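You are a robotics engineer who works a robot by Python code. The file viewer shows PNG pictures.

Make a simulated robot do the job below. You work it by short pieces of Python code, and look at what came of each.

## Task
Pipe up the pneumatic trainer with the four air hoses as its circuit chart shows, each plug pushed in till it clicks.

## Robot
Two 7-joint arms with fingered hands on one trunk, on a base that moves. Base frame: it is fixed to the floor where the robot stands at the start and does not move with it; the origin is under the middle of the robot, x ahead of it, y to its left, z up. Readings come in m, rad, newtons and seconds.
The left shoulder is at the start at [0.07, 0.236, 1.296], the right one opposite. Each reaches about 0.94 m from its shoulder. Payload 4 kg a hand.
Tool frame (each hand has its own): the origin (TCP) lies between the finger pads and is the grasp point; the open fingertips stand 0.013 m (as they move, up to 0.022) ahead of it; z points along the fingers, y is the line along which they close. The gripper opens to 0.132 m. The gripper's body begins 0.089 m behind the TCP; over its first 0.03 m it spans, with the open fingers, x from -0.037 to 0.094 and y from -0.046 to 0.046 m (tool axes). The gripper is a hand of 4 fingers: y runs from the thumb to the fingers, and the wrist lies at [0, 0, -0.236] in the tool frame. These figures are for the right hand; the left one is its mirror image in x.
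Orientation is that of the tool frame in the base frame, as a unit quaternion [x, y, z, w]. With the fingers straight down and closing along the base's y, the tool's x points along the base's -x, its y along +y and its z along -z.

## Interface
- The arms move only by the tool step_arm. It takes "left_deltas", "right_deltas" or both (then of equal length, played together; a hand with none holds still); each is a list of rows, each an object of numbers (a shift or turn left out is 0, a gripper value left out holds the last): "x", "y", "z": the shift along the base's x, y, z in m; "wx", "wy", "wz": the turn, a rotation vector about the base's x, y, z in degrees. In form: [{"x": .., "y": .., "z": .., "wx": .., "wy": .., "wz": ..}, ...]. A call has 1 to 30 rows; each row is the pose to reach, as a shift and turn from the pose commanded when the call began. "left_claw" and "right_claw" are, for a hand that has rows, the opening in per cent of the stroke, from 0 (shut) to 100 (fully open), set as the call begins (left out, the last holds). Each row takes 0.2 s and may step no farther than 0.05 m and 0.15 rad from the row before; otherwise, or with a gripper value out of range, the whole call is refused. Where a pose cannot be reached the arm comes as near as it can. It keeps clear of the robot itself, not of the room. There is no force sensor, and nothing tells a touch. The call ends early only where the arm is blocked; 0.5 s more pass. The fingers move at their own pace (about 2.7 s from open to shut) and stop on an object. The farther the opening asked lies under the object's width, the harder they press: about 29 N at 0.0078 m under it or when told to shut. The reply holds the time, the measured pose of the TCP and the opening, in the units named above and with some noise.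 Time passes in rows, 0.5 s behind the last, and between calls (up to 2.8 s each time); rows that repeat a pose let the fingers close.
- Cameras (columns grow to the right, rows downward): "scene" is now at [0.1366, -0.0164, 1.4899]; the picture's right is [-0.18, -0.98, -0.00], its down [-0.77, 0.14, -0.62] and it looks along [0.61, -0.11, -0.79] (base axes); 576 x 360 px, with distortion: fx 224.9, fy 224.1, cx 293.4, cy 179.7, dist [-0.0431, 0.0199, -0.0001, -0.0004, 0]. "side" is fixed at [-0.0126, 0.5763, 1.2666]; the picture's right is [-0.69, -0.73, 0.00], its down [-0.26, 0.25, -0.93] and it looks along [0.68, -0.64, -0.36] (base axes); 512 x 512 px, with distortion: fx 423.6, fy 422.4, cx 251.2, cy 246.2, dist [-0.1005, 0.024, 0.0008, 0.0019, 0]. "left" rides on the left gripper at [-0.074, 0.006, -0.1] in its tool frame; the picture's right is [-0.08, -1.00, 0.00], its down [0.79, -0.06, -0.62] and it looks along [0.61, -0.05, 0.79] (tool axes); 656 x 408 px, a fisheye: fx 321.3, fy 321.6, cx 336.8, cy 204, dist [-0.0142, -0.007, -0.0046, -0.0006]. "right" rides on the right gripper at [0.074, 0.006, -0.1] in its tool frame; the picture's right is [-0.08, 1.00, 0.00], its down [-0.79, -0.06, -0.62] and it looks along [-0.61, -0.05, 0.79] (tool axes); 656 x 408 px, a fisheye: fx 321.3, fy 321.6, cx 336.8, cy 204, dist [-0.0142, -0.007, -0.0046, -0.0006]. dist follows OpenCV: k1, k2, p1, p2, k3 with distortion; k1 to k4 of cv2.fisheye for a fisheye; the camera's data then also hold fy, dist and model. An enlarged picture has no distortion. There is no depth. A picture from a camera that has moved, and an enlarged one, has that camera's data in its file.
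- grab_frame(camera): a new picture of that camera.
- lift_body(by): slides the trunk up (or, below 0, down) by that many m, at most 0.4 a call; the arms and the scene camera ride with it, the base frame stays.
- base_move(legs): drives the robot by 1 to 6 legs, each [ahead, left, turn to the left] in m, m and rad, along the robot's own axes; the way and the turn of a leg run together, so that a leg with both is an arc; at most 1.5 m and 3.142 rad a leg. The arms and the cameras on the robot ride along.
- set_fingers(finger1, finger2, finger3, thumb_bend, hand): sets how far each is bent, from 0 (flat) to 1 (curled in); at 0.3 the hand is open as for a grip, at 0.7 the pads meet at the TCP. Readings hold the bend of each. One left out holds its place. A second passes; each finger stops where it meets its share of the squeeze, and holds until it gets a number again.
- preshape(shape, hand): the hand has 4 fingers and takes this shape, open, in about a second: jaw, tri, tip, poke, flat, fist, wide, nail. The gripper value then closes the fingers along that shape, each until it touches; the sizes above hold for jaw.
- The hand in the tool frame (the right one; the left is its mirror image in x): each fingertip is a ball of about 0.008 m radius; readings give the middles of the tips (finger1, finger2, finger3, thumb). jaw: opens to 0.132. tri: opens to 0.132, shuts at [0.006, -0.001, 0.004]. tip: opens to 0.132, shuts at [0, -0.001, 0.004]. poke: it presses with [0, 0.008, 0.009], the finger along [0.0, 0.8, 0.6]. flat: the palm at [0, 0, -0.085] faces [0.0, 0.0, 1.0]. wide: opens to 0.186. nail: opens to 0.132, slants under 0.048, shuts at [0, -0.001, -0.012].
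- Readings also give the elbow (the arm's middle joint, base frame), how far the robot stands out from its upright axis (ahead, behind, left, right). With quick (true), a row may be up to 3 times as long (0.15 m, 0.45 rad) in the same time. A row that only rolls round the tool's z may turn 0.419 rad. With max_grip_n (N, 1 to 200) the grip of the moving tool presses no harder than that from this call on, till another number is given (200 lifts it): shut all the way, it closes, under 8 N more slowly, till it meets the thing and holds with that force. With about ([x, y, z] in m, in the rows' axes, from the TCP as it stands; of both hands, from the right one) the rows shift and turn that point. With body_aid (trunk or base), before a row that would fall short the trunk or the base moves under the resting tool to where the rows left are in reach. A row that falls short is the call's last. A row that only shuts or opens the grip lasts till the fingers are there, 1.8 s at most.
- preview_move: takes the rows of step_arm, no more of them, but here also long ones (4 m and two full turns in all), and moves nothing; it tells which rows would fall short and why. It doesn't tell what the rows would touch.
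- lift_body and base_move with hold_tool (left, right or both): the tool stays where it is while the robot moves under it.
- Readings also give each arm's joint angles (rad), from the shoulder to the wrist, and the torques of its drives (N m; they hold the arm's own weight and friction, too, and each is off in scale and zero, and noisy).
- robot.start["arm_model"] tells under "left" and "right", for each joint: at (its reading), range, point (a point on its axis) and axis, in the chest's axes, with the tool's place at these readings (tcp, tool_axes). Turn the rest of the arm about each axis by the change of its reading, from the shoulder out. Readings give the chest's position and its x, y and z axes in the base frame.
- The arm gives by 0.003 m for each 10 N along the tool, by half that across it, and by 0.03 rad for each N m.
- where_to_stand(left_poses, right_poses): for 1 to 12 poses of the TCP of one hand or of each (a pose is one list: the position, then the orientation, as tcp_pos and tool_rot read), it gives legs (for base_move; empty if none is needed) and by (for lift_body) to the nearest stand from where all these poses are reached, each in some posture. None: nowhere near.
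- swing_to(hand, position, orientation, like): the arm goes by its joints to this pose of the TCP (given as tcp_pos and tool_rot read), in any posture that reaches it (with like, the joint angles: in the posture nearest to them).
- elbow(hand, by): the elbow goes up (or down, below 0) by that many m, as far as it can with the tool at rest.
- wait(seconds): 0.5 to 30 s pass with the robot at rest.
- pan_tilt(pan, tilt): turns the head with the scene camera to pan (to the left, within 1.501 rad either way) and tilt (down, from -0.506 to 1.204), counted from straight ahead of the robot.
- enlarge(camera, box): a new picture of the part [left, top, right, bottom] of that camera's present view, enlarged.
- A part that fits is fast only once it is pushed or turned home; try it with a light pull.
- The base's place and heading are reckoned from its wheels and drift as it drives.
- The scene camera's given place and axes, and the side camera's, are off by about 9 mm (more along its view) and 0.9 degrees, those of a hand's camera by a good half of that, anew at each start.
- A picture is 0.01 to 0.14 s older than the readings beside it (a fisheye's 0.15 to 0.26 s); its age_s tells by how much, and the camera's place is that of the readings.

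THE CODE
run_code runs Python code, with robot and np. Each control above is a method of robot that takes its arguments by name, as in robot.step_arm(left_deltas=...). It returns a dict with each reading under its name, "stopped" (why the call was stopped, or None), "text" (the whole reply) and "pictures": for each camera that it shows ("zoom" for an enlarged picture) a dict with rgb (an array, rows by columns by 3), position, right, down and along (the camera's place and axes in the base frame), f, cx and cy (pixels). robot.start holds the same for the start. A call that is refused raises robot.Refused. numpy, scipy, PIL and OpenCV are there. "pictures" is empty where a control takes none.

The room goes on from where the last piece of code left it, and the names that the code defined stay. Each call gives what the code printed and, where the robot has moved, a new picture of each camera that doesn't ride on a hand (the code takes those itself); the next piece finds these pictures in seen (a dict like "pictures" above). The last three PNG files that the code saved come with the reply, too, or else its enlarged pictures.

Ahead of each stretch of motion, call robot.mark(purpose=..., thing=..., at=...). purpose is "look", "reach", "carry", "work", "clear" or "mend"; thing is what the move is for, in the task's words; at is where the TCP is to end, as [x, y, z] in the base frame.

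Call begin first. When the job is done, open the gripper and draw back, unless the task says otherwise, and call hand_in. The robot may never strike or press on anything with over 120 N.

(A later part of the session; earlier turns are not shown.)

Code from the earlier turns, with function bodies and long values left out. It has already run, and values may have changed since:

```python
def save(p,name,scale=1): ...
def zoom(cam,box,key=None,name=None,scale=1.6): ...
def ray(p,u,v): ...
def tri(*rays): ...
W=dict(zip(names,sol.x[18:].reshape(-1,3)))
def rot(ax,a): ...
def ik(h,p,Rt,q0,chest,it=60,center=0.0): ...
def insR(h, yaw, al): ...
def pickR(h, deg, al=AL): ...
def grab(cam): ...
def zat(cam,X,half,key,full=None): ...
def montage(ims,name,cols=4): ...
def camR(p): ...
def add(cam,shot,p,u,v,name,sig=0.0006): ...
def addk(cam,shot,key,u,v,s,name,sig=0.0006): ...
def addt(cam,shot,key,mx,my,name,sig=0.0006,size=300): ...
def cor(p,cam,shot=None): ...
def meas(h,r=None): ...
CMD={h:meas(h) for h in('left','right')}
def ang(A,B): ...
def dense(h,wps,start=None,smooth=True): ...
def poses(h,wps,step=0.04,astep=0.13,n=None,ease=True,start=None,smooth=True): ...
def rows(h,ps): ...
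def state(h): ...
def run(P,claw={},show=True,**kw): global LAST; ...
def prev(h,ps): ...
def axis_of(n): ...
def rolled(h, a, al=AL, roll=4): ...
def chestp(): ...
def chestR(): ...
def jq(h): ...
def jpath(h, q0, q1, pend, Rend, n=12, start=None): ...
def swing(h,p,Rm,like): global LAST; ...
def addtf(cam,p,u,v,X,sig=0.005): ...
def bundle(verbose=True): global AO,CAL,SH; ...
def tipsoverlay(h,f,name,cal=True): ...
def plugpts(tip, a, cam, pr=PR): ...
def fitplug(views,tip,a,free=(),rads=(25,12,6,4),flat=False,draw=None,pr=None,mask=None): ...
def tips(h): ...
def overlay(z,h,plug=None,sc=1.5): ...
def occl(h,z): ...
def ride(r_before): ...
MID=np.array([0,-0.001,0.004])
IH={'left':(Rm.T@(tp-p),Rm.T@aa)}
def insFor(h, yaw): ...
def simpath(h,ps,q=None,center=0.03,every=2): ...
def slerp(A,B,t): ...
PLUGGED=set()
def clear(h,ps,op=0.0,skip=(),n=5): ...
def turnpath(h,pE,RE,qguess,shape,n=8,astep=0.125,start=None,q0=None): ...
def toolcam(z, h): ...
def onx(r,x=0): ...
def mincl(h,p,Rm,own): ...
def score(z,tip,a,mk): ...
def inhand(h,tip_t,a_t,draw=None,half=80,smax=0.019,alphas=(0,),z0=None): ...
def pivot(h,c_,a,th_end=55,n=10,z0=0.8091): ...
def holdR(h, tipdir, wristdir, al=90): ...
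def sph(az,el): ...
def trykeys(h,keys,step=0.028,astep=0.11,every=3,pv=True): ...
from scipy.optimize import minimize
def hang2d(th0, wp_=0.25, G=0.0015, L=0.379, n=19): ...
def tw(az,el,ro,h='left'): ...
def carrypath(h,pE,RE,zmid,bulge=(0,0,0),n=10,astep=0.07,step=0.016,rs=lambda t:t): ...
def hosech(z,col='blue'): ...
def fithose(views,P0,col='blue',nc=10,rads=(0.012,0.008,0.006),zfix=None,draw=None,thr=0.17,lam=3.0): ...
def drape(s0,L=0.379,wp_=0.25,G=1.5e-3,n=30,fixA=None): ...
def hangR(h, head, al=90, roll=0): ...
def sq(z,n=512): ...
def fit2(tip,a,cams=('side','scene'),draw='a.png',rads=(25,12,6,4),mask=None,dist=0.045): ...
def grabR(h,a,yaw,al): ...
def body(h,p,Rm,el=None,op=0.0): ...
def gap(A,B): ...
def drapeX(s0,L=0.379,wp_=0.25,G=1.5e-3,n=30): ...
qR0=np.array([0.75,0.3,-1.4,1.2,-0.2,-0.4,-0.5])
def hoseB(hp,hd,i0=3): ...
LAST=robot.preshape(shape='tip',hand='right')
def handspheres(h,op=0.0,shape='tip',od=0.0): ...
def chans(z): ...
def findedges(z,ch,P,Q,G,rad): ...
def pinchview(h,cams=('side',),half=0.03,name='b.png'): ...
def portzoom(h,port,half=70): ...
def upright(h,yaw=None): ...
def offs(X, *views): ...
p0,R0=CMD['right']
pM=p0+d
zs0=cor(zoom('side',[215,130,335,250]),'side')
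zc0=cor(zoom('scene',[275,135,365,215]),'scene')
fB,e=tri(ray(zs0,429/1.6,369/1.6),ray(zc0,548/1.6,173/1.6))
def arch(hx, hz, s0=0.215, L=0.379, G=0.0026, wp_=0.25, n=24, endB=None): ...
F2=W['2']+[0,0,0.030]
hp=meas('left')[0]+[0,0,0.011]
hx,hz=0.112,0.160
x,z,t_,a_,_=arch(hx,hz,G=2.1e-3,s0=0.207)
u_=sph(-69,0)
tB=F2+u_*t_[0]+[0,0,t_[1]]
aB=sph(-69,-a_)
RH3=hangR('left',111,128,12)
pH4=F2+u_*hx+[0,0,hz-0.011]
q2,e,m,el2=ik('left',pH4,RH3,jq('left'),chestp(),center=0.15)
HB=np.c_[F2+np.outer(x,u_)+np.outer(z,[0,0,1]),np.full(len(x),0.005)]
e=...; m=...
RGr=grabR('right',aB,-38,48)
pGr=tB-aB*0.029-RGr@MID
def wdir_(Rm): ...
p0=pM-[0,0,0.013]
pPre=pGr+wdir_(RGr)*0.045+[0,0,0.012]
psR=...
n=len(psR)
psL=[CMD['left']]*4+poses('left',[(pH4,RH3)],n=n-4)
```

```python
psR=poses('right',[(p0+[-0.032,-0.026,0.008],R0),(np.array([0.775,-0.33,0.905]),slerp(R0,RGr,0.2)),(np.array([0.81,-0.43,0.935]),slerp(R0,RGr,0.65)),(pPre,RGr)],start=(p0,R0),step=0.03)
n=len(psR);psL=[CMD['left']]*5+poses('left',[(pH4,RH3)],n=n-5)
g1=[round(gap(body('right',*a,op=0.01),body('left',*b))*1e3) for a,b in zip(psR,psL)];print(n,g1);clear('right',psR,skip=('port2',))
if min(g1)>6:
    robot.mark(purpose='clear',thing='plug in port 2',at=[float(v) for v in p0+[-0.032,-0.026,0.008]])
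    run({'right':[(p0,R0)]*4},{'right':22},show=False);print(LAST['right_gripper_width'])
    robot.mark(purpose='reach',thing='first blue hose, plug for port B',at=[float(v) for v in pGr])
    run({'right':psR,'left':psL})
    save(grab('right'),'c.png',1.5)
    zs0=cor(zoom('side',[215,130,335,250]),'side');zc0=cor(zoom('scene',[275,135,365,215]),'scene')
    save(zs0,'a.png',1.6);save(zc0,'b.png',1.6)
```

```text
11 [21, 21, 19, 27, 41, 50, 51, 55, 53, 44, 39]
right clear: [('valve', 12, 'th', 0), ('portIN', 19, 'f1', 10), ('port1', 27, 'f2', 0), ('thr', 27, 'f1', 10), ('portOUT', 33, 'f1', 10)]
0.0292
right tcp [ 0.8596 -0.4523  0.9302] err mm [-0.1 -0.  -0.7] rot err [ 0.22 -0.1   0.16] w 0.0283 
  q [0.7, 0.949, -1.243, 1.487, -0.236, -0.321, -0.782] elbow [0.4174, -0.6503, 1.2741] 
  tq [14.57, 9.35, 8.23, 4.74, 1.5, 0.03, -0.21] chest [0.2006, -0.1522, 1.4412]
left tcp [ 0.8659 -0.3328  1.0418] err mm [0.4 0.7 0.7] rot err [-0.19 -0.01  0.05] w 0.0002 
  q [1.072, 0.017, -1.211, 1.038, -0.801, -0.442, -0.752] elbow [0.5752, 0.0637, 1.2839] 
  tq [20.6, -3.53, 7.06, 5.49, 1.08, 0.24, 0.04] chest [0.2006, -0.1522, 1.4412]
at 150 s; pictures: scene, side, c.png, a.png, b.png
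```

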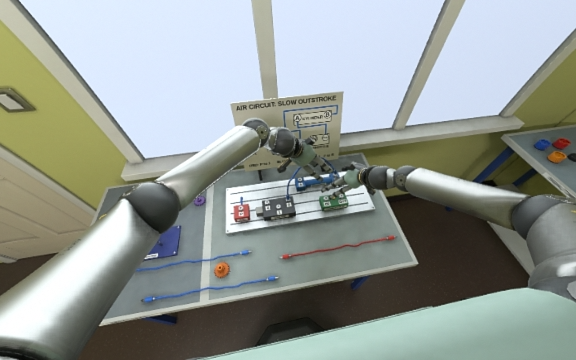

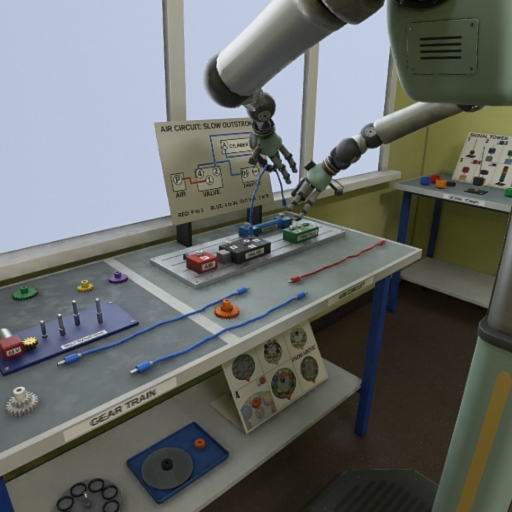

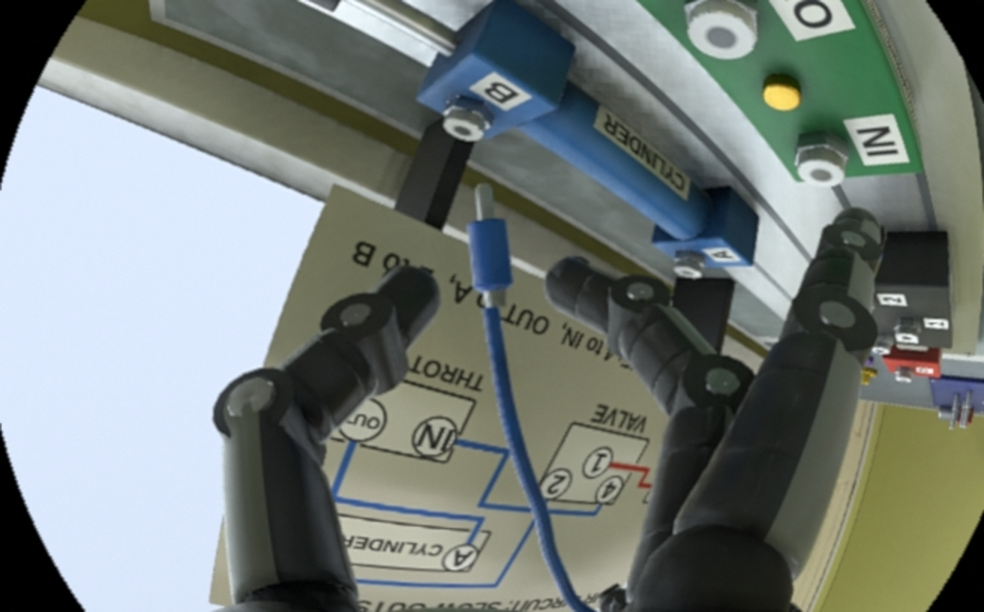

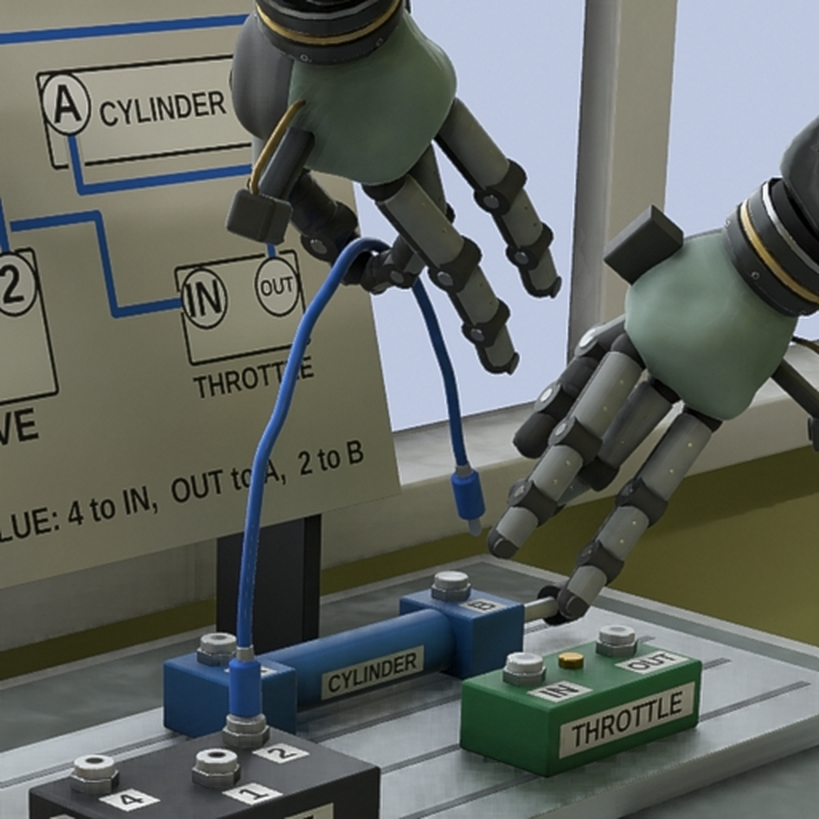

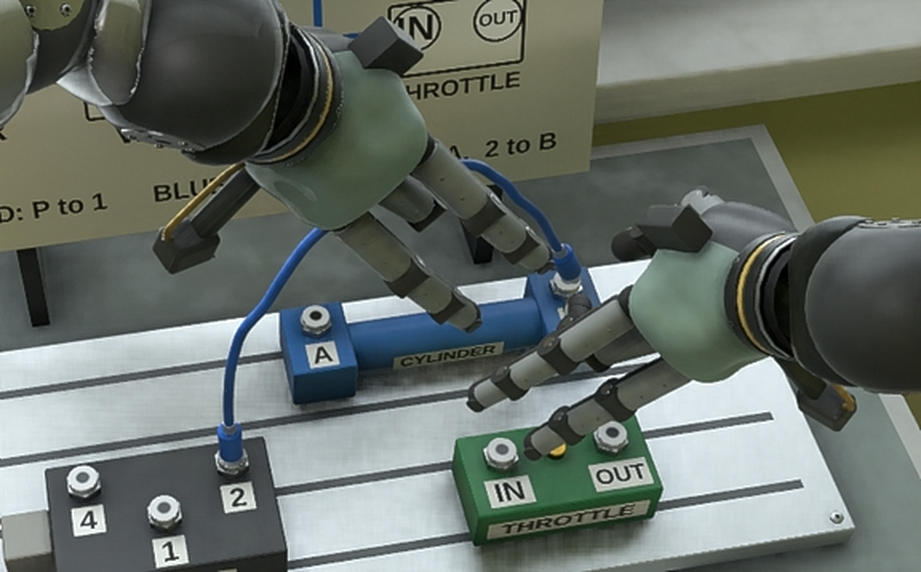

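```python
fr_=cor(grab('right'),'right')
t_,e=tri(ray(zs0,477/1.6,533/1.6),ray(fr_,483/1.5,184/1.5));f_,e2=tri(ray(zs0,463/1.6,467/1.6),ray(zc0,559/1.6,247/1.6),ray(fr_,493/1.5,305/1.5));print(t_,e,f_,e2)
tB,aB=fit2(t_,t_-f_,cams=('right',),rads=(45,25,12,6,4),dist=0.04)
tB2,aB2=fit2(tB,aB,cams=('side','scene'),rads=(25,12,6,4),draw='b.png')
```

```text
[ 0.8936 -0.4519  0.8873] [0.0015962272368664767, 0.001596227236866698] [ 0.8903 -0.435   0.9256] [0.00037532941116984306, 0.0001824960331771305, 0.00043011118898977896]
tip [ 0.8948 -0.4519  0.886 ] axis [ 0.0959 -0.4073 -0.9082] res 0.17
tip [ 0.893  -0.4508  0.888 ] axis [ 0.0801 -0.4054 -0.9106] res 0.61
at 156 s; pictures: a.png, b.png
```

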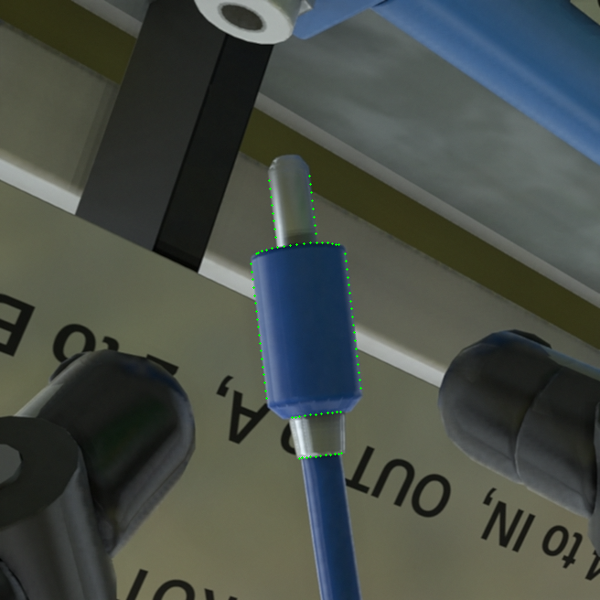

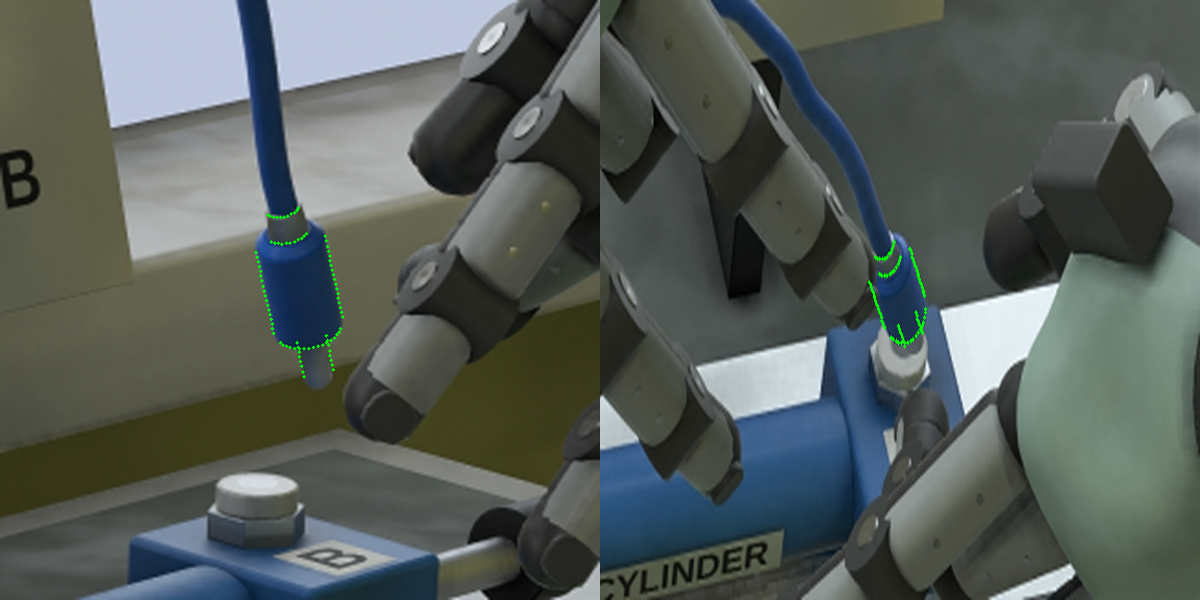

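```python
PIN2=np.array([0,-0.0012,0.0046])
def goin(h,tip,a,yaw,al,s=0.028,n=5,back=0.015,other={}):
    RG_=grabR(h,a,yaw,al);pG_=tip-a*s-RG_@PIN2
    ps=poses(h,[(pG_+wdir_(RG_)*back,RG_),(pG_,RG_)],n=n) if np.linalg.norm(pG_-CMD[h][0])>back*1.5 else poses(h,[(pG_,RG_)],n=n)
    clear(h,ps,op=0.008);run({h:ps,**other})
    p_,R_=meas(h);IH[h]=inhand(h,R_.T@(tip-p_),R_.T@a,draw='a.png',smax=1)
    return centre(h,s)
def centre(h,s=0.028):
    tt,at=IH[h];c=tt-at*s-PIN2;print('correction (tool) mm',(c*1e3).round(1));return c
c_=goin('right',tB*0.7+tB2*0.3,aB,-38,48)
```

```text
right clear: [('portIN', 4, 'f1', 2), ('thr', 9, 'f1', 2), ('portOUT', 30, 'f1', 1), ('board', 44, 'f1', 3), ('cyl', 44, 'f3', 4)]
right tcp [ 0.8891 -0.4404  0.9147] err mm [ 1.3 -0.5 -0.2] rot err [ 0.3   0.1  -0.08] w 0.0283 
  q [0.754, 0.826, -1.255, 1.365, -0.29, -0.407, -0.81] elbow [0.4496, -0.6168, 1.2635] 
  tq [16.71, 7.65, 8.37, 4.76, 1.22, 0.07, -0.13] chest [0.201, -0.1519, 1.4412]
right tip(tool) [ 0.0217 -0.0016  0.0243] axis [ 0.7521 -0.0102  0.659 ] alpha 48.8 pinch s 0.0295 off [-0.0005 -0.0002  0.0006] 0.0007 gap 0.0463 score 73.0 | base [ 0.8959 -0.4527  0.8852] [ 0.0884 -0.4174 -0.9044]
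correction (tool) mm [ 0.7 -0.1  1.3]
at 160 s; pictures: scene, side, a.png
```

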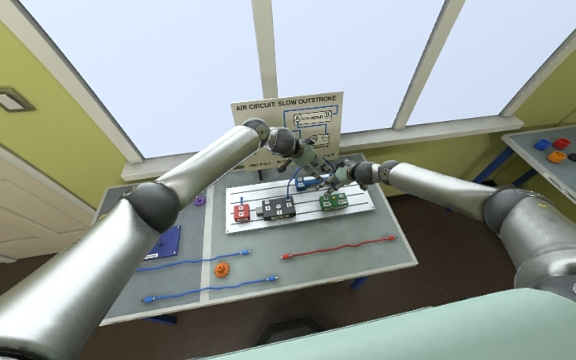

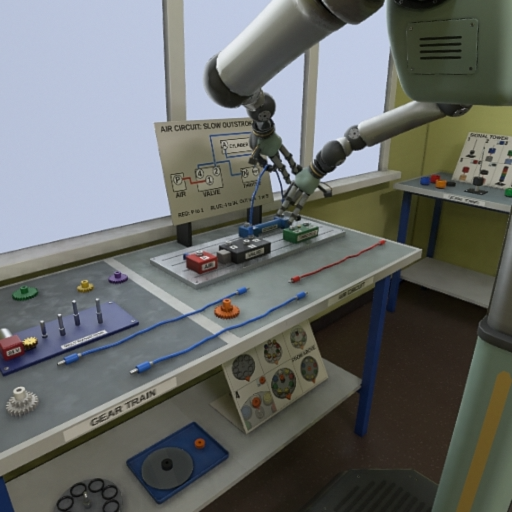

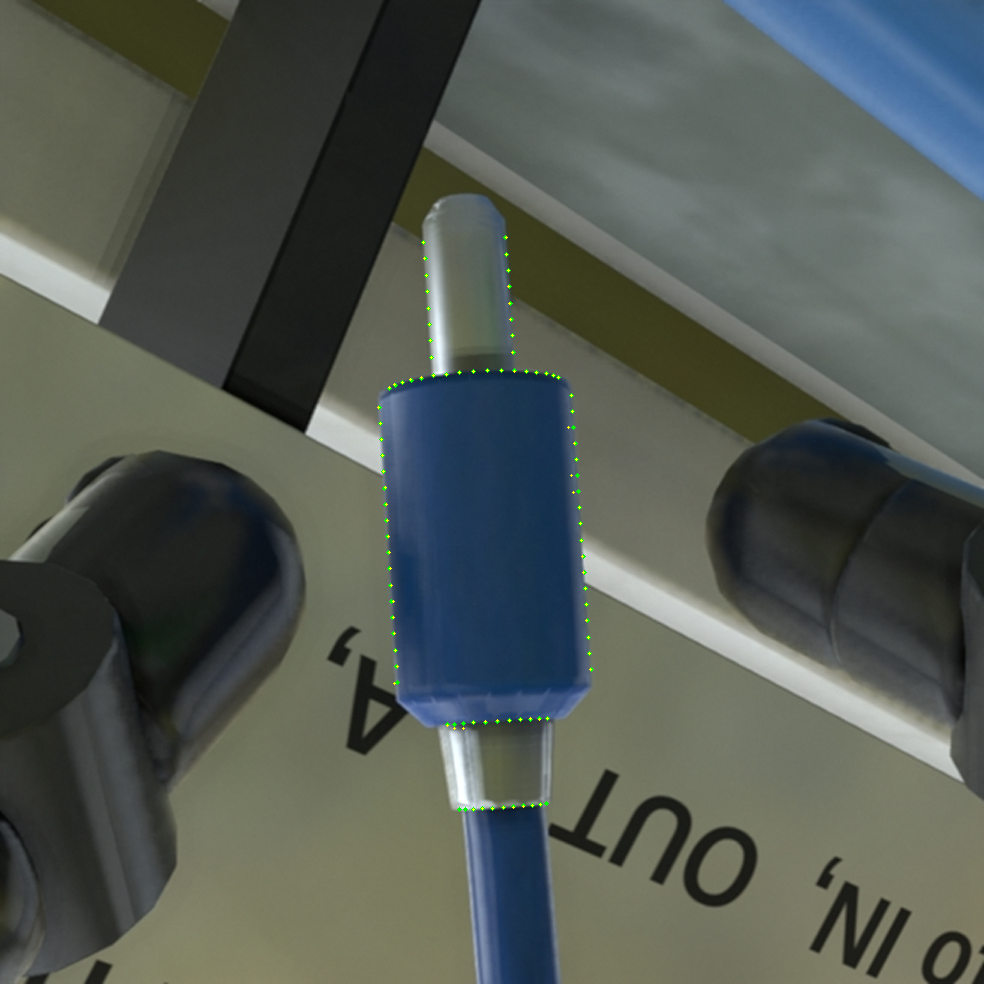

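```python
BIAS={'right':np.array([0.0015,0.001,-0.0046]),'left':np.zeros(3)}
p0,R0=CMD['right'];pc_=p0+R0@np.array([-0.0006,0,0.0008])
IH['right']=(IH['right'][0]-[-0.0006+0.0005,0.0012,0.0008],np.array([0.75,-0.036,0.66])/np.linalg.norm([0.75,-0.036,0.66]))
RI=upright('right',-38);pI=W['B']+BIAS['right']+[0,0,0.006]-RI@IH['right'][0]
pH5=F2+u_*0.130+[0,0,0.136-0.011]
psR=[(pc_,R0)]*4+poses('right',[(pI+[0,0,0.008],slerp(R0,RI,0.75)),(pI,RI)],n=8,start=(pc_,R0));psL=[CMD['left']]*4+poses('left',[(pH5,RH3)],n=8)
print([round(gap(body('right',*a),body('left',*b))*1e3) for a,b in zip(psR,psL)]);clear('right',psR[4:]);print(ik('left',pH5-[0,0,0.012],RH3,jq('left'),chestp(),center=0.1)[1:3])
robot.mark(purpose='carry',thing='first blue hose, plug for port B',at=[float(v) for v in pI])
run({'right':psR,'left':psL},{'right':0});tips('right')
def look(h,port,cams=('side',)):
    global zH,zF
    zH=portzoom(h,port,100);zF={}
    for c in cams:
        f=grab(c);X=W[port]+[0,0,0.01];zF[c]=cor(zat(c,X,max(int(0.032*f['f']/np.linalg.norm(X-f['position'])),8),'sk',full=cor(f,c)),c)
    IH[h]=inhand(h,*IH[h],draw='a.png',z0=zH,alphas=(0,5,-5))
    for c,nm in zip(cams,('b.png','c.png')): save(zF[c],nm,1.5)
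look('right','B',('side','scene'))
```

```text
[19, 19, 19, 19, 27, 42, 51, 57, 63, 66, 67, 67]
right clear: [('thr', 20, 'f1', 0), ('portB', 20, 'th', 7), ('portIN', 21, 'f1', 0), ('cyl', 32, 'th', 7), ('portOUT', 38, 'f1', 0)]
(np.float64(1.5928615436270733e-05), np.float64(0.3211535965381497))
right tcp [ 0.9106 -0.4563  0.8954] err mm [-0.8 -0.2 -0.3] rot err [ 0.1   0.06 -0.14] w 0.0098 
  q [0.794, 0.698, -1.155, 0.857, -0.468, 0.269, -0.714] elbow [0.4768, -0.5853, 1.2511] 
  tq [19.5, 8.28, 6.81, 4.32, 1.12, 0.44, -0.16] chest [0.2011, -0.1522, 1.4412]
left tcp [ 0.8728 -0.3491  1.0172] err mm [0.8 1.2 0.1] rot err [-0.19  0.09 -0.15] w 0.0002 
  q [1.066, -0.058, -1.244, 0.895, -0.733, -0.393, -0.815] elbow [0.5739, 0.0332, 1.2829] 
  tq [21.01, -4.27, 6.46, 5.31, 1.02, 0.13, 0.06] chest [0.2011, -0.1522, 1.4412]
tool [[0.023, 0.0801, 0.0032], [0.0003, 0.0129, 0.0056], [-0.0231, 0.0764, 0.0032], [-0.0006, -0.0105, 0.0026]] [0.24, 0.68, 0.27, 0.68]
base [[0.8509, -0.4004, 0.8791], [0.9058, -0.4435, 0.892], [0.878, -0.3856, 0.9135], [0.9189, -0.4631, 0.8937]]
right tip(tool) [0.0224 0.0003 0.0215] axis [ 0.7498 -0.0493  0.6598] alpha 48.7 pinch s 0.0283 off [ 0.0012  0.0005 -0.0013] 0.0018 gap 0.0234 score 38.0 | base [ 0.9108 -0.4543  0.8644] [ 0.0072 -0.0087 -0.9999]
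at 167 s; pictures: scene, side, a.png, b.png, c.png
```

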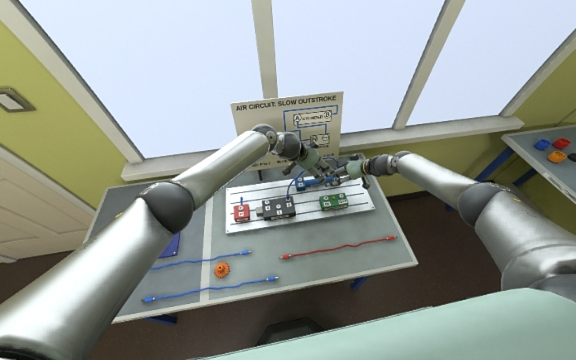

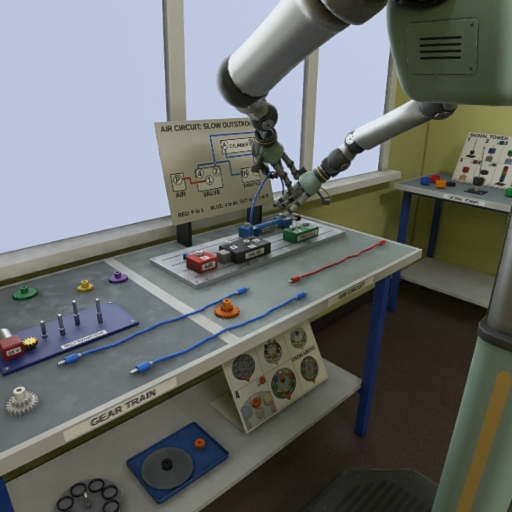

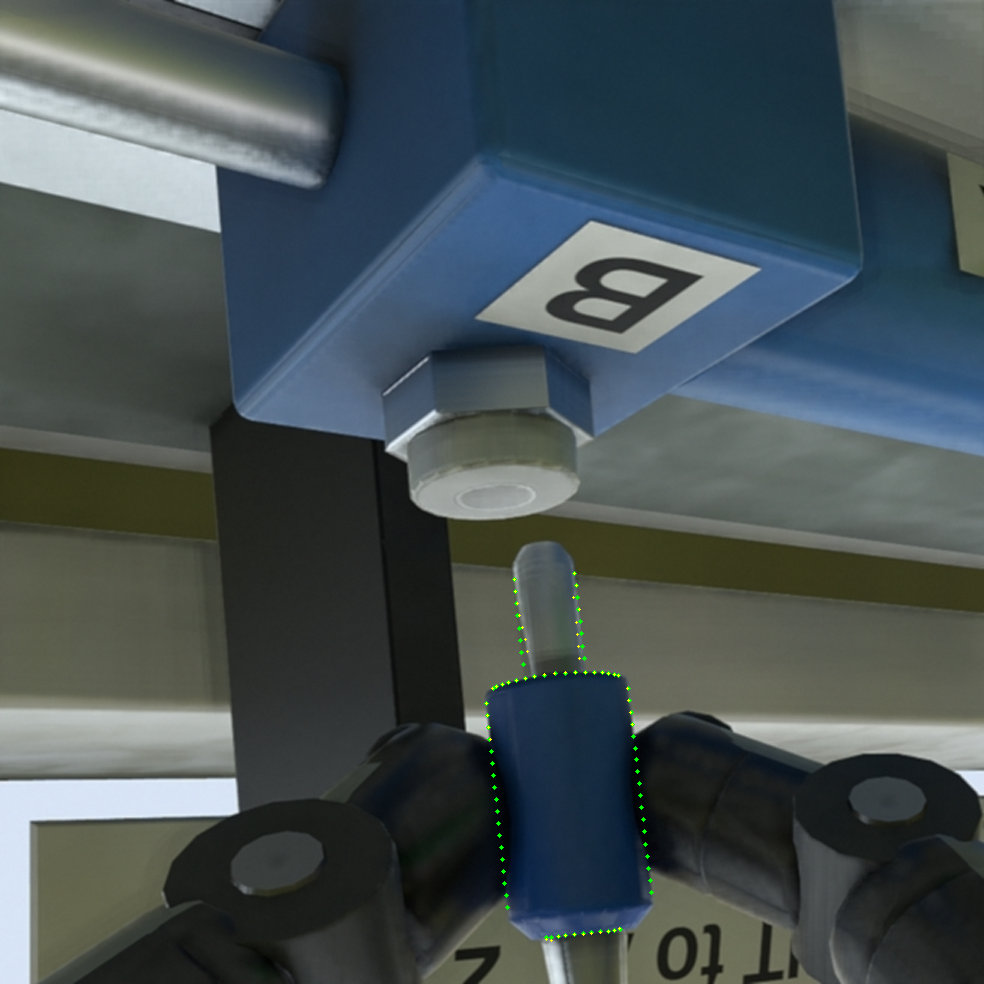

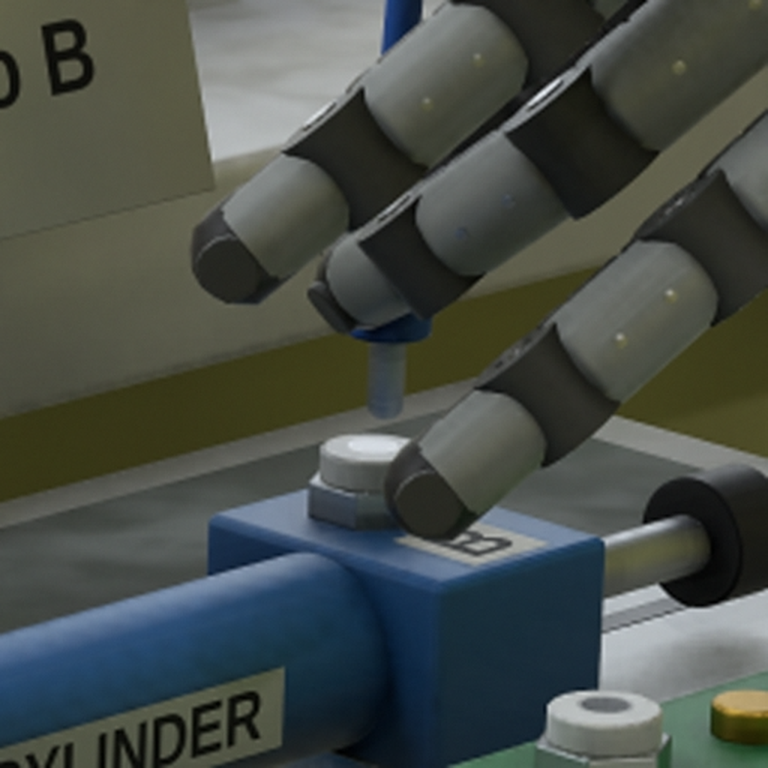

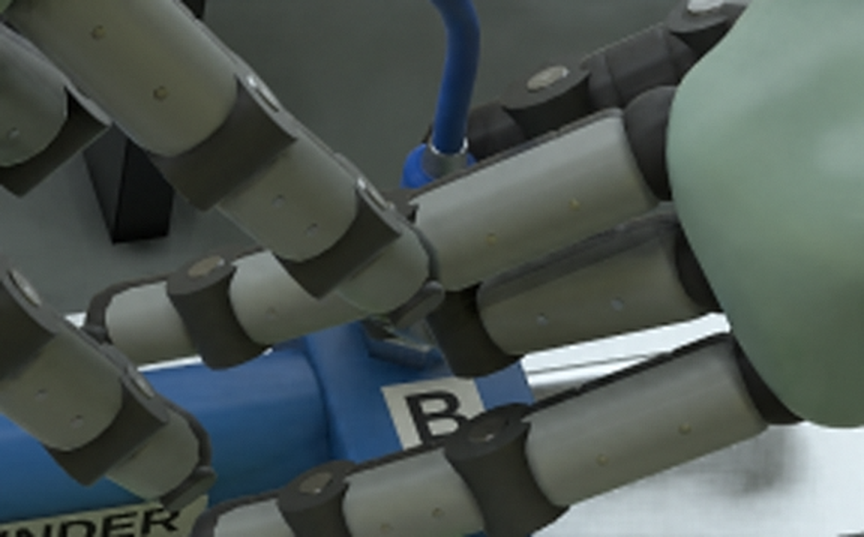

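```python
d=offs(W['B']+[0,0,0.005],(cor(zH,'right'),(543,546),(496,497),1.5),(zF['side'],(385,415),(371.5,446),1.5))
p_,R_=meas('right');print(p_+R_@IH['right'][0]+d-W['B'])
p0,R0=CMD['right'];pM=p0+d;pL0=CMD['left'][0].copy()
robot.mark(purpose='work',thing='first blue hose, plug into port B',at=[float(v) for v in pM-[0,0,0.014]])
hs=[0.004,0.003,0.001,-0.001,-0.003,-0.005,-0.007]
run({'right':[(pM+[0,0,h_],R0) for h_ in hs],'left':[(pL0+[0,0,(h_+d[2])*0.5],RH3) for h_ in hs]})
z=zoom('right',[240,70,440,270],'pz');save(z,'a.png',1.2)
```

```text
port-tip mm [ 4.5  -2.01 -6.34] res 0.0002
[ 0.0018  0.0001 -0.0042]
right tcp [ 0.9153 -0.4576  0.8839] err mm [-0.6  0.5  1.5] rot err [ 0.18 -0.03 -0.26] w 0.0099 
  q [0.817, 0.641, -1.18, 0.735, -0.461, 0.326, -0.742] elbow [0.4924, -0.5696, 1.2473] 
  tq [17.98, 7.61, 4.38, 2.7, 0.62, -0.19, -0.18] chest [0.2, -0.1507, 1.441]
left tcp [ 0.8713 -0.3496  1.0106] err mm [-0.7  0.7  0.1] rot err [-0.16 -0.06 -0.1 ] w 0.0002 
  q [1.059, -0.063, -1.251, 0.88, -0.719, -0.384, -0.826] elbow [0.5724, 0.0348, 1.2839] 
  tq [20.65, -4.81, 6.44, 4.99, 1.07, 0.34, 0.0] chest [0.2, -0.1507, 1.441]
at 169 s; pictures: scene, side, a.png
```

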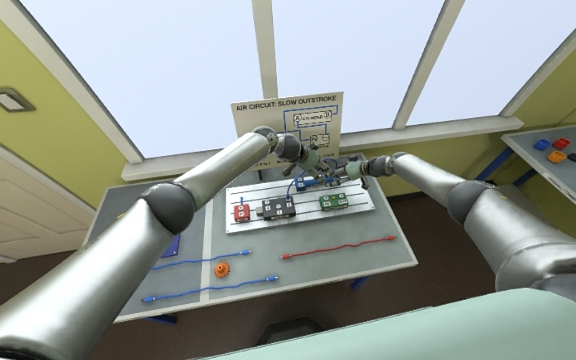

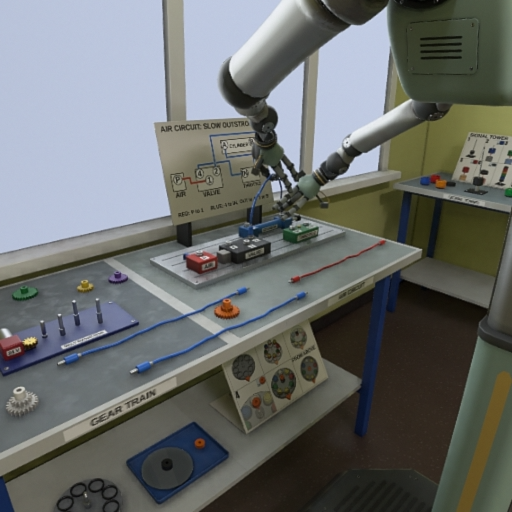

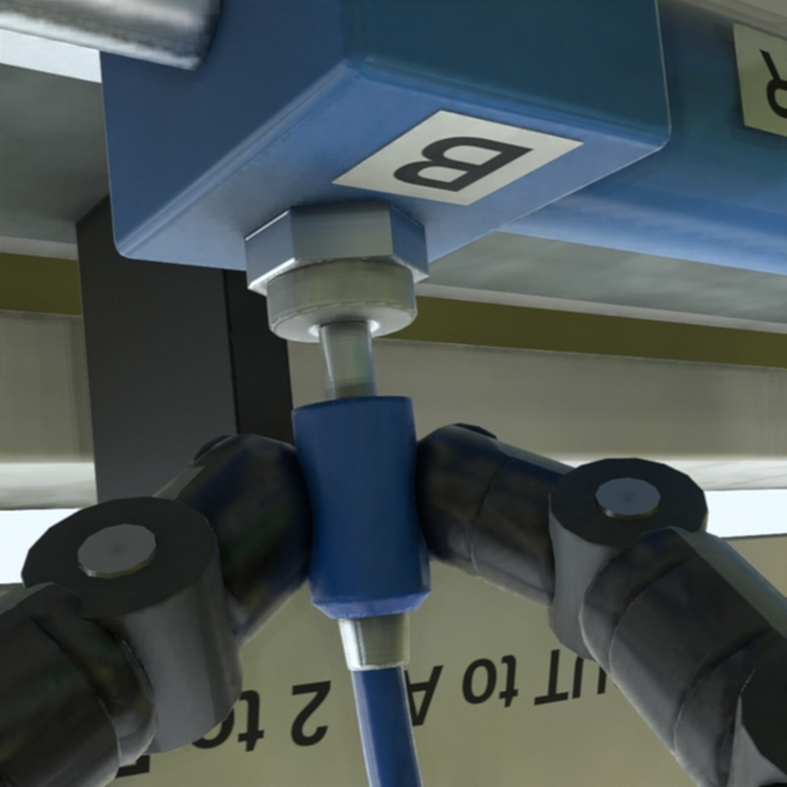

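```python
BIAS['right']=np.array([0.0019,0.0003,-0.0044])
def presshome(h,pM,R0,port,other=None,box=[240,70,440,270]):
    hs=[-0.010,-0.013,-0.016,-0.019,-0.0215,-0.0235]
    P={h:[(pM+[0,0,h_],R0) for h_ in hs]}
    if other: P[other]=poses(other,[(CMD[other][0]-[0,0,0.006],CMD[other][1])],n=6)
    run(P,show=False);state(h);z1=zoom(h,box)
    robot.mark(purpose='work',thing='light pull on the plug in port '+port,at=[float(v) for v in pM-[0,0,0.0095]])
    run({h:[(pM+[0,0,h_],R0) for h_ in (-0.018,-0.013,-0.0105,-0.0095)]},show=False);state(h);z2=zoom(h,box)
    save(np.hstack([z1['rgb'],z2['rgb']]),'a.png',1.2)
presshome('right',pM,R0,'B','left')
```

```text
right tcp [ 0.9174 -0.4574  0.8739] err mm [1.5 0.7 8. ] rot err [ 0.35 -0.35 -0.14] w 0.0103 
  q [0.824, 0.592, -1.199, 0.634, -0.447, 0.384, -0.761] elbow [0.4962, -0.5545, 1.2423] 
  tq [11.64, 6.71, 0.66, -0.21, -0.42, -2.04, -0.15] chest [0.1968, -0.1504, 1.4423]
right tcp [ 0.9158 -0.4579  0.876 ] err mm [-0.1  0.2 -3.9] rot err [-0.06  0.54 -0.14] w 0.0097 
  q [0.812, 0.632, -1.183, 0.719, -0.457, 0.33, -0.745] elbow [0.4873, -0.5651, 1.243] 
  tq [25.17, 8.44, 9.09, 4.89, 2.73, 1.34, -0.14] chest [0.202, -0.1526, 1.4418]
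at 176 s; pictures: scene, side, a.png
```

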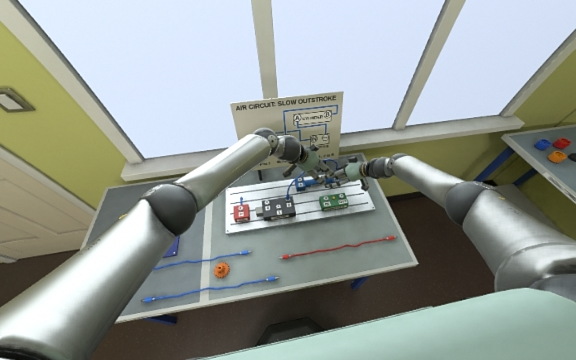

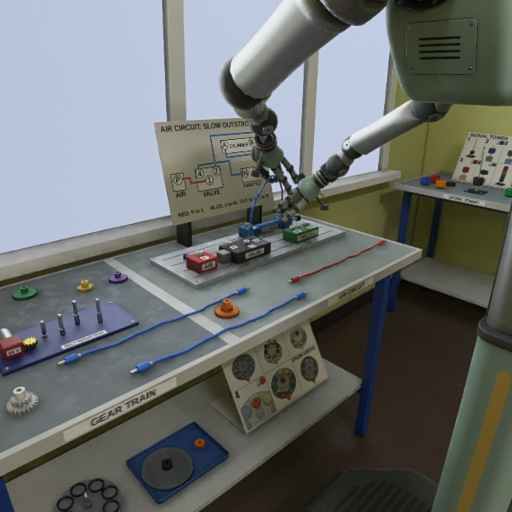

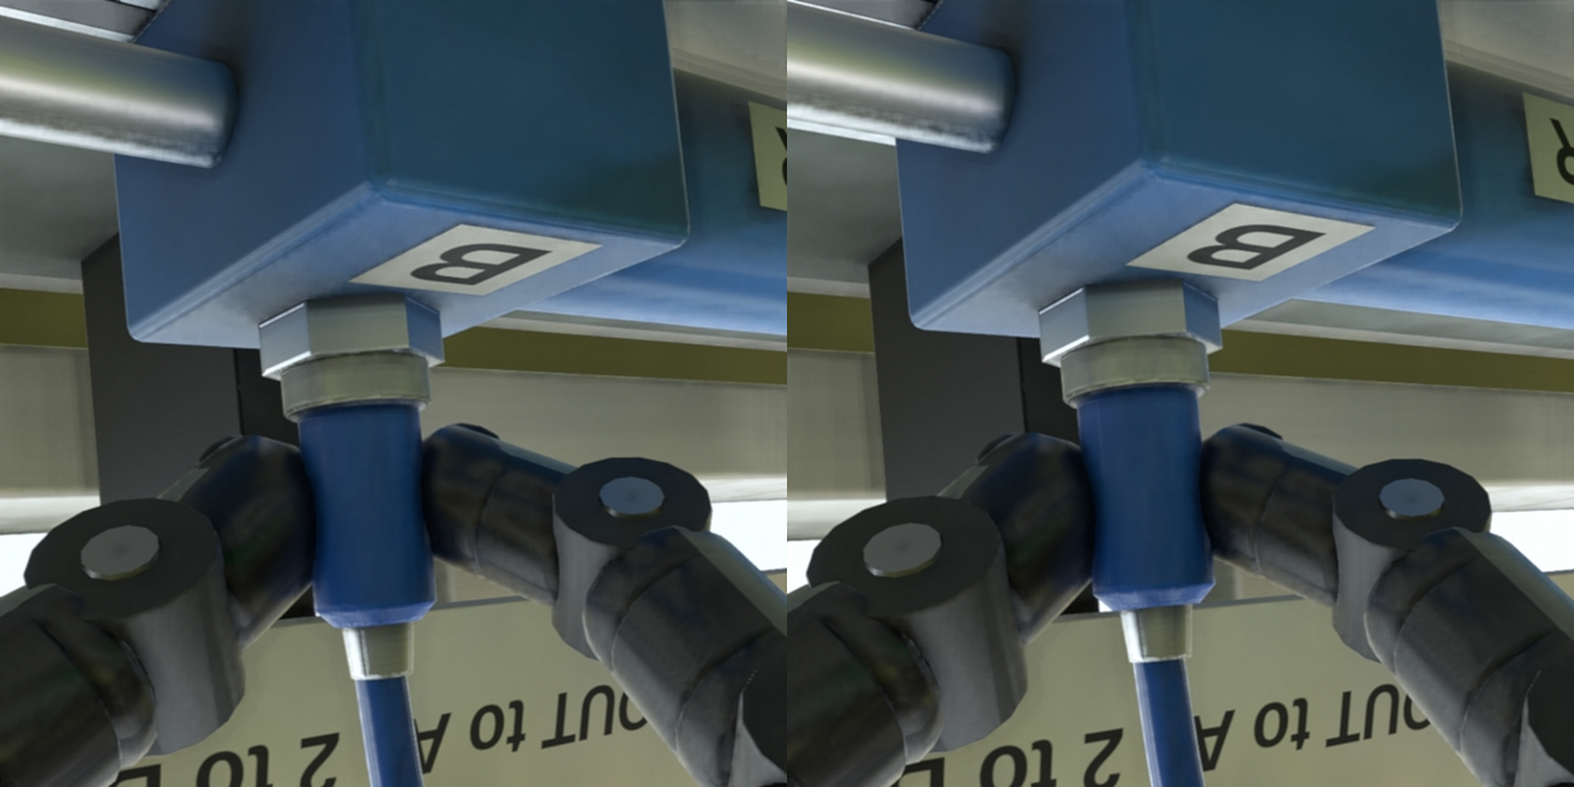

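```python
PLUGGED.add('B')
def archX(a,b,G=2.1e-3):
    A_,B_=W[a]+[0,0,0.03],W[b]+[0,0,0.03];L=np.linalg.norm((B_-A_)[:2]);u=np.r_[(B_-A_)[:2]/L,0]
    x,z,_,_,_=arch(None,None,endB=L,G=G);t=np.linspace(0,len(x)-1,60);x=np.interp(t,np.arange(len(x)),x);z=np.interp(t,np.arange(len(z)),z)
    return np.c_[A_+np.outer(x,u)+np.outer(z,[0,0,1]),np.full(60,0.003)]
AR={'2B':archX('2','B'),'OA':archX('OUT','A'),'4IN':archX('4','IN'),'P1':archX('P','1')}
print({k:v[:,2].max().round(3) for k,v in AR.items()})
def survey(h,port,done,plugged,yaws,als=(35,45,55,62),ch=None,q0=None):
    global PLUGGED
    old=PLUGGED;PLUGGED=set(plugged);O=np.vstack([AR[k] for k in done]);ch=chestp() if ch is None else ch
    for al in als:
        out=[]
        for yaw in yaws:
            RI=insR(h,yaw,al);pI=W[port]+[0,0,0.011]-RI@MID
            q,e,m,el=ik(h,pI,RI,qR0 if q0 is None else q0,ch,center=0.15)
            out.append('%d:%d/%d,%d/%s'%(yaw,mincl(h,pI,RI,port)*1e3,gap(body(h,pI,RI),O)*1e3,gap(body(h,pI+[0,0,0.035],RI),O)*1e3,('%.2f'%m) if e<1e-3 else 'X'))
        print(h[0],port,al,'  '.join(out))
    PLUGGED=old
survey('right','A',['2B'],['2','B'],range(-45,16,10),als=(45,55,62,68))
survey('right','OUT',['2B'],['2','B','A'],range(-90,1,15),als=(45,55))
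survey('right','4',['2B','OA'],['2','B','A','OUT'],range(-60,61,15),als=(35,45,55))
survey('right','IN',['2B','OA'],['2','B','A','OUT','4'],range(-60,46,15),als=(45,55))
ch=np.array([0.2,-0.15,1.30])
survey('left','A',['2B'],['2','B'],range(40,101,10),als=(35,45,55),ch=ch)
survey('left','OUT',['2B'],['2','B','A'],range(-15,91,15),als=(45,55),ch=ch)
```

```text
{'2B': np.float64(1.01), 'OA': np.float64(1.03), '4IN': np.float64(1.012), 'P1': np.float64(1.041)}
r A 45 -45:0/-21,-20/0.83  -35:8/-21,-15/0.90  -25:9/-22,-17/0.90  -15:7/-21,-21/0.87  -5:10/-18,-19/0.82  5:13/-16,-23/0.76  15:13/-28,-26/0.68
r A 55 -45:-7/-1,-1/0.81  -35:-8/1,2/0.92  -25:6/2,1/0.91  -15:5/0,-5/0.88  -5:4/-3,-13/0.82  5:2/-9,-20/0.74  15:2/-16,-20/0.64
r A 62 -45:-13/14,7/0.74  -35:-13/19,10/0.90  -25:-4/20,7/0.89  -15:5/17,1/0.85  -5:3/11,-5/0.78  5:-1/1,-14/0.69  15:-13/-10,-18/0.58
r A 68 -45:-17/23,15/0.63  -35:-19/24,11/0.82  -25:-4/22,9/0.86  -15:5/21,5/0.81  -5:3/16,0/0.74  5:-1/5,-9/0.63  15:-16/-9,-20/0.51
r OUT 45 -90:13/56,56/0.34  -75:13/69,69/0.67  -60:13/78,77/0.93  -45:13/86,86/1.12  -30:13/95,93/1.08  -15:0/99,97/0.98  0:-1/103,91/0.93
r OUT 55 -90:13/58,59/X  -75:13/71,70/0.49  -60:13/79,78/0.91  -45:13/88,87/1.18  -30:11/95,93/1.13  -15:-3/99,97/1.02  0:-3/103,92/0.98
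r 4 35 -60:13/8,24/0.73  -45:8/19,28/0.75  -30:6/16,24/0.72  -15:2/21,29/0.67  0:1/32,38/0.58  15:1/42,45/0.47  30:9/51,53/0.35  45:13/60,61/0.20  60:13/67,66/X
r 4 45 -60:13/6,16/0.80  -45:4/11,21/0.82  -30:6/13,20/0.78  -15:0/21,29/0.70  0:-1/34,39/0.60  15:-1/44,46/0.46  30:10/52,54/0.31  45:13/62,62/0.12  60:13/68,66/X
r 4 55 -60:7/0,10/0.83  -45:1/6,15/0.84  -30:5/11,17/0.79  -15:-2/23,28/0.69  0:-3/36,39/0.55  15:-3/46,47/0.39  30:6/54,55/0.22  45:13/63,62/X  60:9/68,66/X
r IN 45 -60:10/-11,-5/0.95  -45:0/-10,-8/1.13  -30:-2/-6,-7/1.02  -15:0/6,6/0.94  0:8/17,17/0.92  15:13/26,25/0.96  30:13/35,34/0.79  45:13/43,39/0.61
r IN 55 -60:5/-5,-4/1.06  -45:-6/-7,-8/1.20  -30:-7/-4,-3/1.06  -15:0/8,8/0.99  0:9/19,18/0.97  15:13/28,26/0.76  30:13/37,35/0.54  45:13/44,41/0.55
l A 35 40:6/-23,-17/0.32  50:11/-11,-7/0.31  60:13/1,0/0.26  70:13/14,5/0.18  80:13/19,9/X  90:11/19,9/X  100:5/20,11/X
l A 45 40:-9/-30,-20/0.45  50:2/-15,-9/0.46  60:13/0,0/0.43  70:12/12,5/0.34  80:10/16,8/0.21  90:8/17,11/X  100:6/21,10/X
l A 55 40:-8/-34,-18/0.53  50:0/-17,-12/0.54  60:2/-1,0/0.51  70:5/10,5/0.43  80:6/14,8/0.28  90:7/17,10/X  100:6/23,12/X
l OUT 45 -15:13/91,92/X  0:13/104,102/X  15:13/101,98/0.01  30:13/97,94/0.13  45:13/92,82/0.21  60:13/79,70/0.24  75:13/45,48/0.19  90:13/11,21/0.03
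l OUT 55 -15:13/94,95/X  0:13/104,102/X  15:13/101,98/0.04  30:13/97,94/0.19  45:13/93,89/0.29  60:13/82,75/0.33  75:13/39,46/0.29  90:13/-3,8/0.12
at 176 s; pictures: none, as the robot has not moved
```

```python
def handR(h,yhead,lean_head,lean):
    # fingers' side toward heading yhead; wrist leans by `lean` deg toward heading lean_head
    y=sph(yhead,0);z=np.array([0,0,-1.]);Rm=np.stack([np.cross(y,z),y,z],1)
    return rot(np.cross([0,0,1.],sph(lean_head,0)),np.radians(lean))@Rm
qF=np.array([1.1,0.1,-1.3,1.2,-0.9,-0.5,1.5]);qN=np.array([1.1,0.1,-1.3,1.2,-0.9,-0.5,-1.5])
uO=(W['A']-W['OUT'])*[1,1,0];uO/=np.linalg.norm(uO);FO=W['OUT']+[0,0,0.03]
cases={'hang':(FO+uO*0.112+[0,0,0.21],None),'insOUT':(FO+uO*0.09+[0,0,0.18],('OUT',-50,48,0.011)),'grA':(FO+uO*0.085+[0,0,0.17],('A',-20,60,0.05)),'insA':(FO+uO*0.11+[0,0,0.145],('A',-20,60,0.011))}
for nm,(hp,c1) in cases.items():
    B1=None
    if c1:
        RI=insR('right',c1[1],c1[2]);pI=W[c1[0]]+[0,0,c1[3]]-RI@MID;q,e,m,el=ik('right',pI,RI,qR0,chestp(),center=0.15);B1=body('right',pI,RI,el)
    print(nm,hp.round(3))
    for fl,yh,q0 in (('flip',-38,qF),('norm',142,qN)):
        out=[]
        for lh in (120,142):
          for ln in (30,42,55):
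            R2=handR('left',yh,lh,ln);p2=hp-R2@np.array([0,0,-0.006]);q,e,m,el=ik('left',p2,R2,q0,chestp(),center=0.15);B2=body('left',p2,R2,el)
            out.append('%d/%d:%s,%s,%d'%(lh,ln,('%.2f'%m) if e<1e-3 else 'X','-' if B1 is None else round(gap(B1,B2)*1e3),gap(B2,AR['2B'])*1e3))
        print('  ',fl,'  '.join(out))
```

```text
hang [ 0.867 -0.359  1.102]
   flip 120/30:0.17,-,64  120/42:0.37,-,62  120/55:0.49,-,58  142/30:0.17,-,62  142/42:0.34,-,60  142/55:0.47,-,54
   norm 120/30:0.18,-,44  120/42:0.39,-,30  120/55:0.52,-,18  142/30:0.17,-,44  142/42:0.35,-,27  142/55:0.48,-,12
insOUT [ 0.854 -0.377  1.072]
   flip 120/30:0.13,132,44  120/42:0.33,130,43  120/55:0.45,128,42  142/30:0.13,134,42  142/42:0.31,134,40  142/55:0.43,129,38
   norm 120/30:0.14,115,38  120/42:0.35,105,33  120/55:0.48,96,30  142/30:0.13,113,33  142/42:0.31,104,24  142/55:0.43,99,17
grA [ 0.851 -0.381  1.062]
   flip 120/30:0.12,7,40  120/42:0.32,3,39  120/55:0.44,-3,38  142/30:0.12,6,37  142/42:0.30,2,35  142/55:0.41,-3,34
   norm 120/30:0.12,-28,40  120/42:0.34,-30,36  120/55:0.46,-30,33  142/30:0.12,-29,34  142/42:0.30,-26,28  142/55:0.42,-25,25
insA [ 0.866 -0.361  1.037]
   flip 120/30:0.11,8,7  120/42:0.33,4,6  120/55:0.45,-3,5  142/30:0.14,7,5  142/42:0.33,3,2  142/55:0.43,-5,0
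   norm 120/30:0.11,-9,8  120/42:0.35,-13,7  120/55:0.47,-16,6  142/30:0.14,-9,5  142/42:0.33,-13,3  142/55:0.44,-17,2
at 176 s; pictures: none, as the robot has not moved
```

```python
zc=cor(zoom('scene',[135,235,295,315]),'scene');zs=cor(zoom('side',[120,260,320,390]),'side')
print(W['b3R_fer'],W['b3L_fer'],W['b2R_fer'],W['b2L_fer'])
def line(a,b,z=0.803): return [np.r_[a[:2],z],np.r_[b[:2],z]]
H3,S3=fithose([zc,zs],line(W['b3R_fer'],W['b3L_fer']),nc=20,rads=(0.022,0.012,0.008),draw='a.png',thr=0.12,lam=10)
for i in range(0,200,10): print(S3[i].round(3),H3[i],np.degrees(np.arctan2(*(H3[min(i+3,199)]-H3[max(i-3,0)])[1::-1])).round())
```

```text
[ 0.5431 -0.1031  0.8091] [0.5499 0.2742 0.8094] [ 0.6542 -0.0162  0.8089] [0.6576 0.361  0.8093]
used [80, 80] rms 0.18
0.0 [ 0.5436 -0.1031  0.8096] 90.0
0.019 [ 0.5436 -0.0841  0.8082] 89.0
0.038 [ 0.5442 -0.0652  0.8067] 88.0
0.057 [ 0.5449 -0.0463  0.8055] 87.0
0.076 [ 0.546 -0.027  0.805] 92.0
0.096 [ 0.5428 -0.0081  0.8048] 102.0
0.114 [0.5409 0.0106 0.8048] 88.0
0.134 [0.5432 0.0297 0.8048] 82.0
0.153 [0.5445 0.0487 0.8048] 89.0
0.171 [0.5456 0.0674 0.8048] 82.0
0.191 [0.5502 0.0863 0.8048] 75.0
0.21 [0.5526 0.1054 0.8048] 92.0
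0.229 [0.5507 0.1244 0.8048] 95.0
0.248 [0.5503 0.1432 0.8047] 88.0
0.267 [0.5502 0.1621 0.8047] 95.0
0.287 [0.5476 0.1814 0.8047] 97.0
0.306 [0.5461 0.2004 0.8048] 90.0
0.324 [0.5473 0.2191 0.8053] 84.0
0.344 [0.5493 0.2382 0.8065] 86.0
0.363 [0.5501 0.2571 0.808 ] 88.0
at 178 s; pictures: a.png
```

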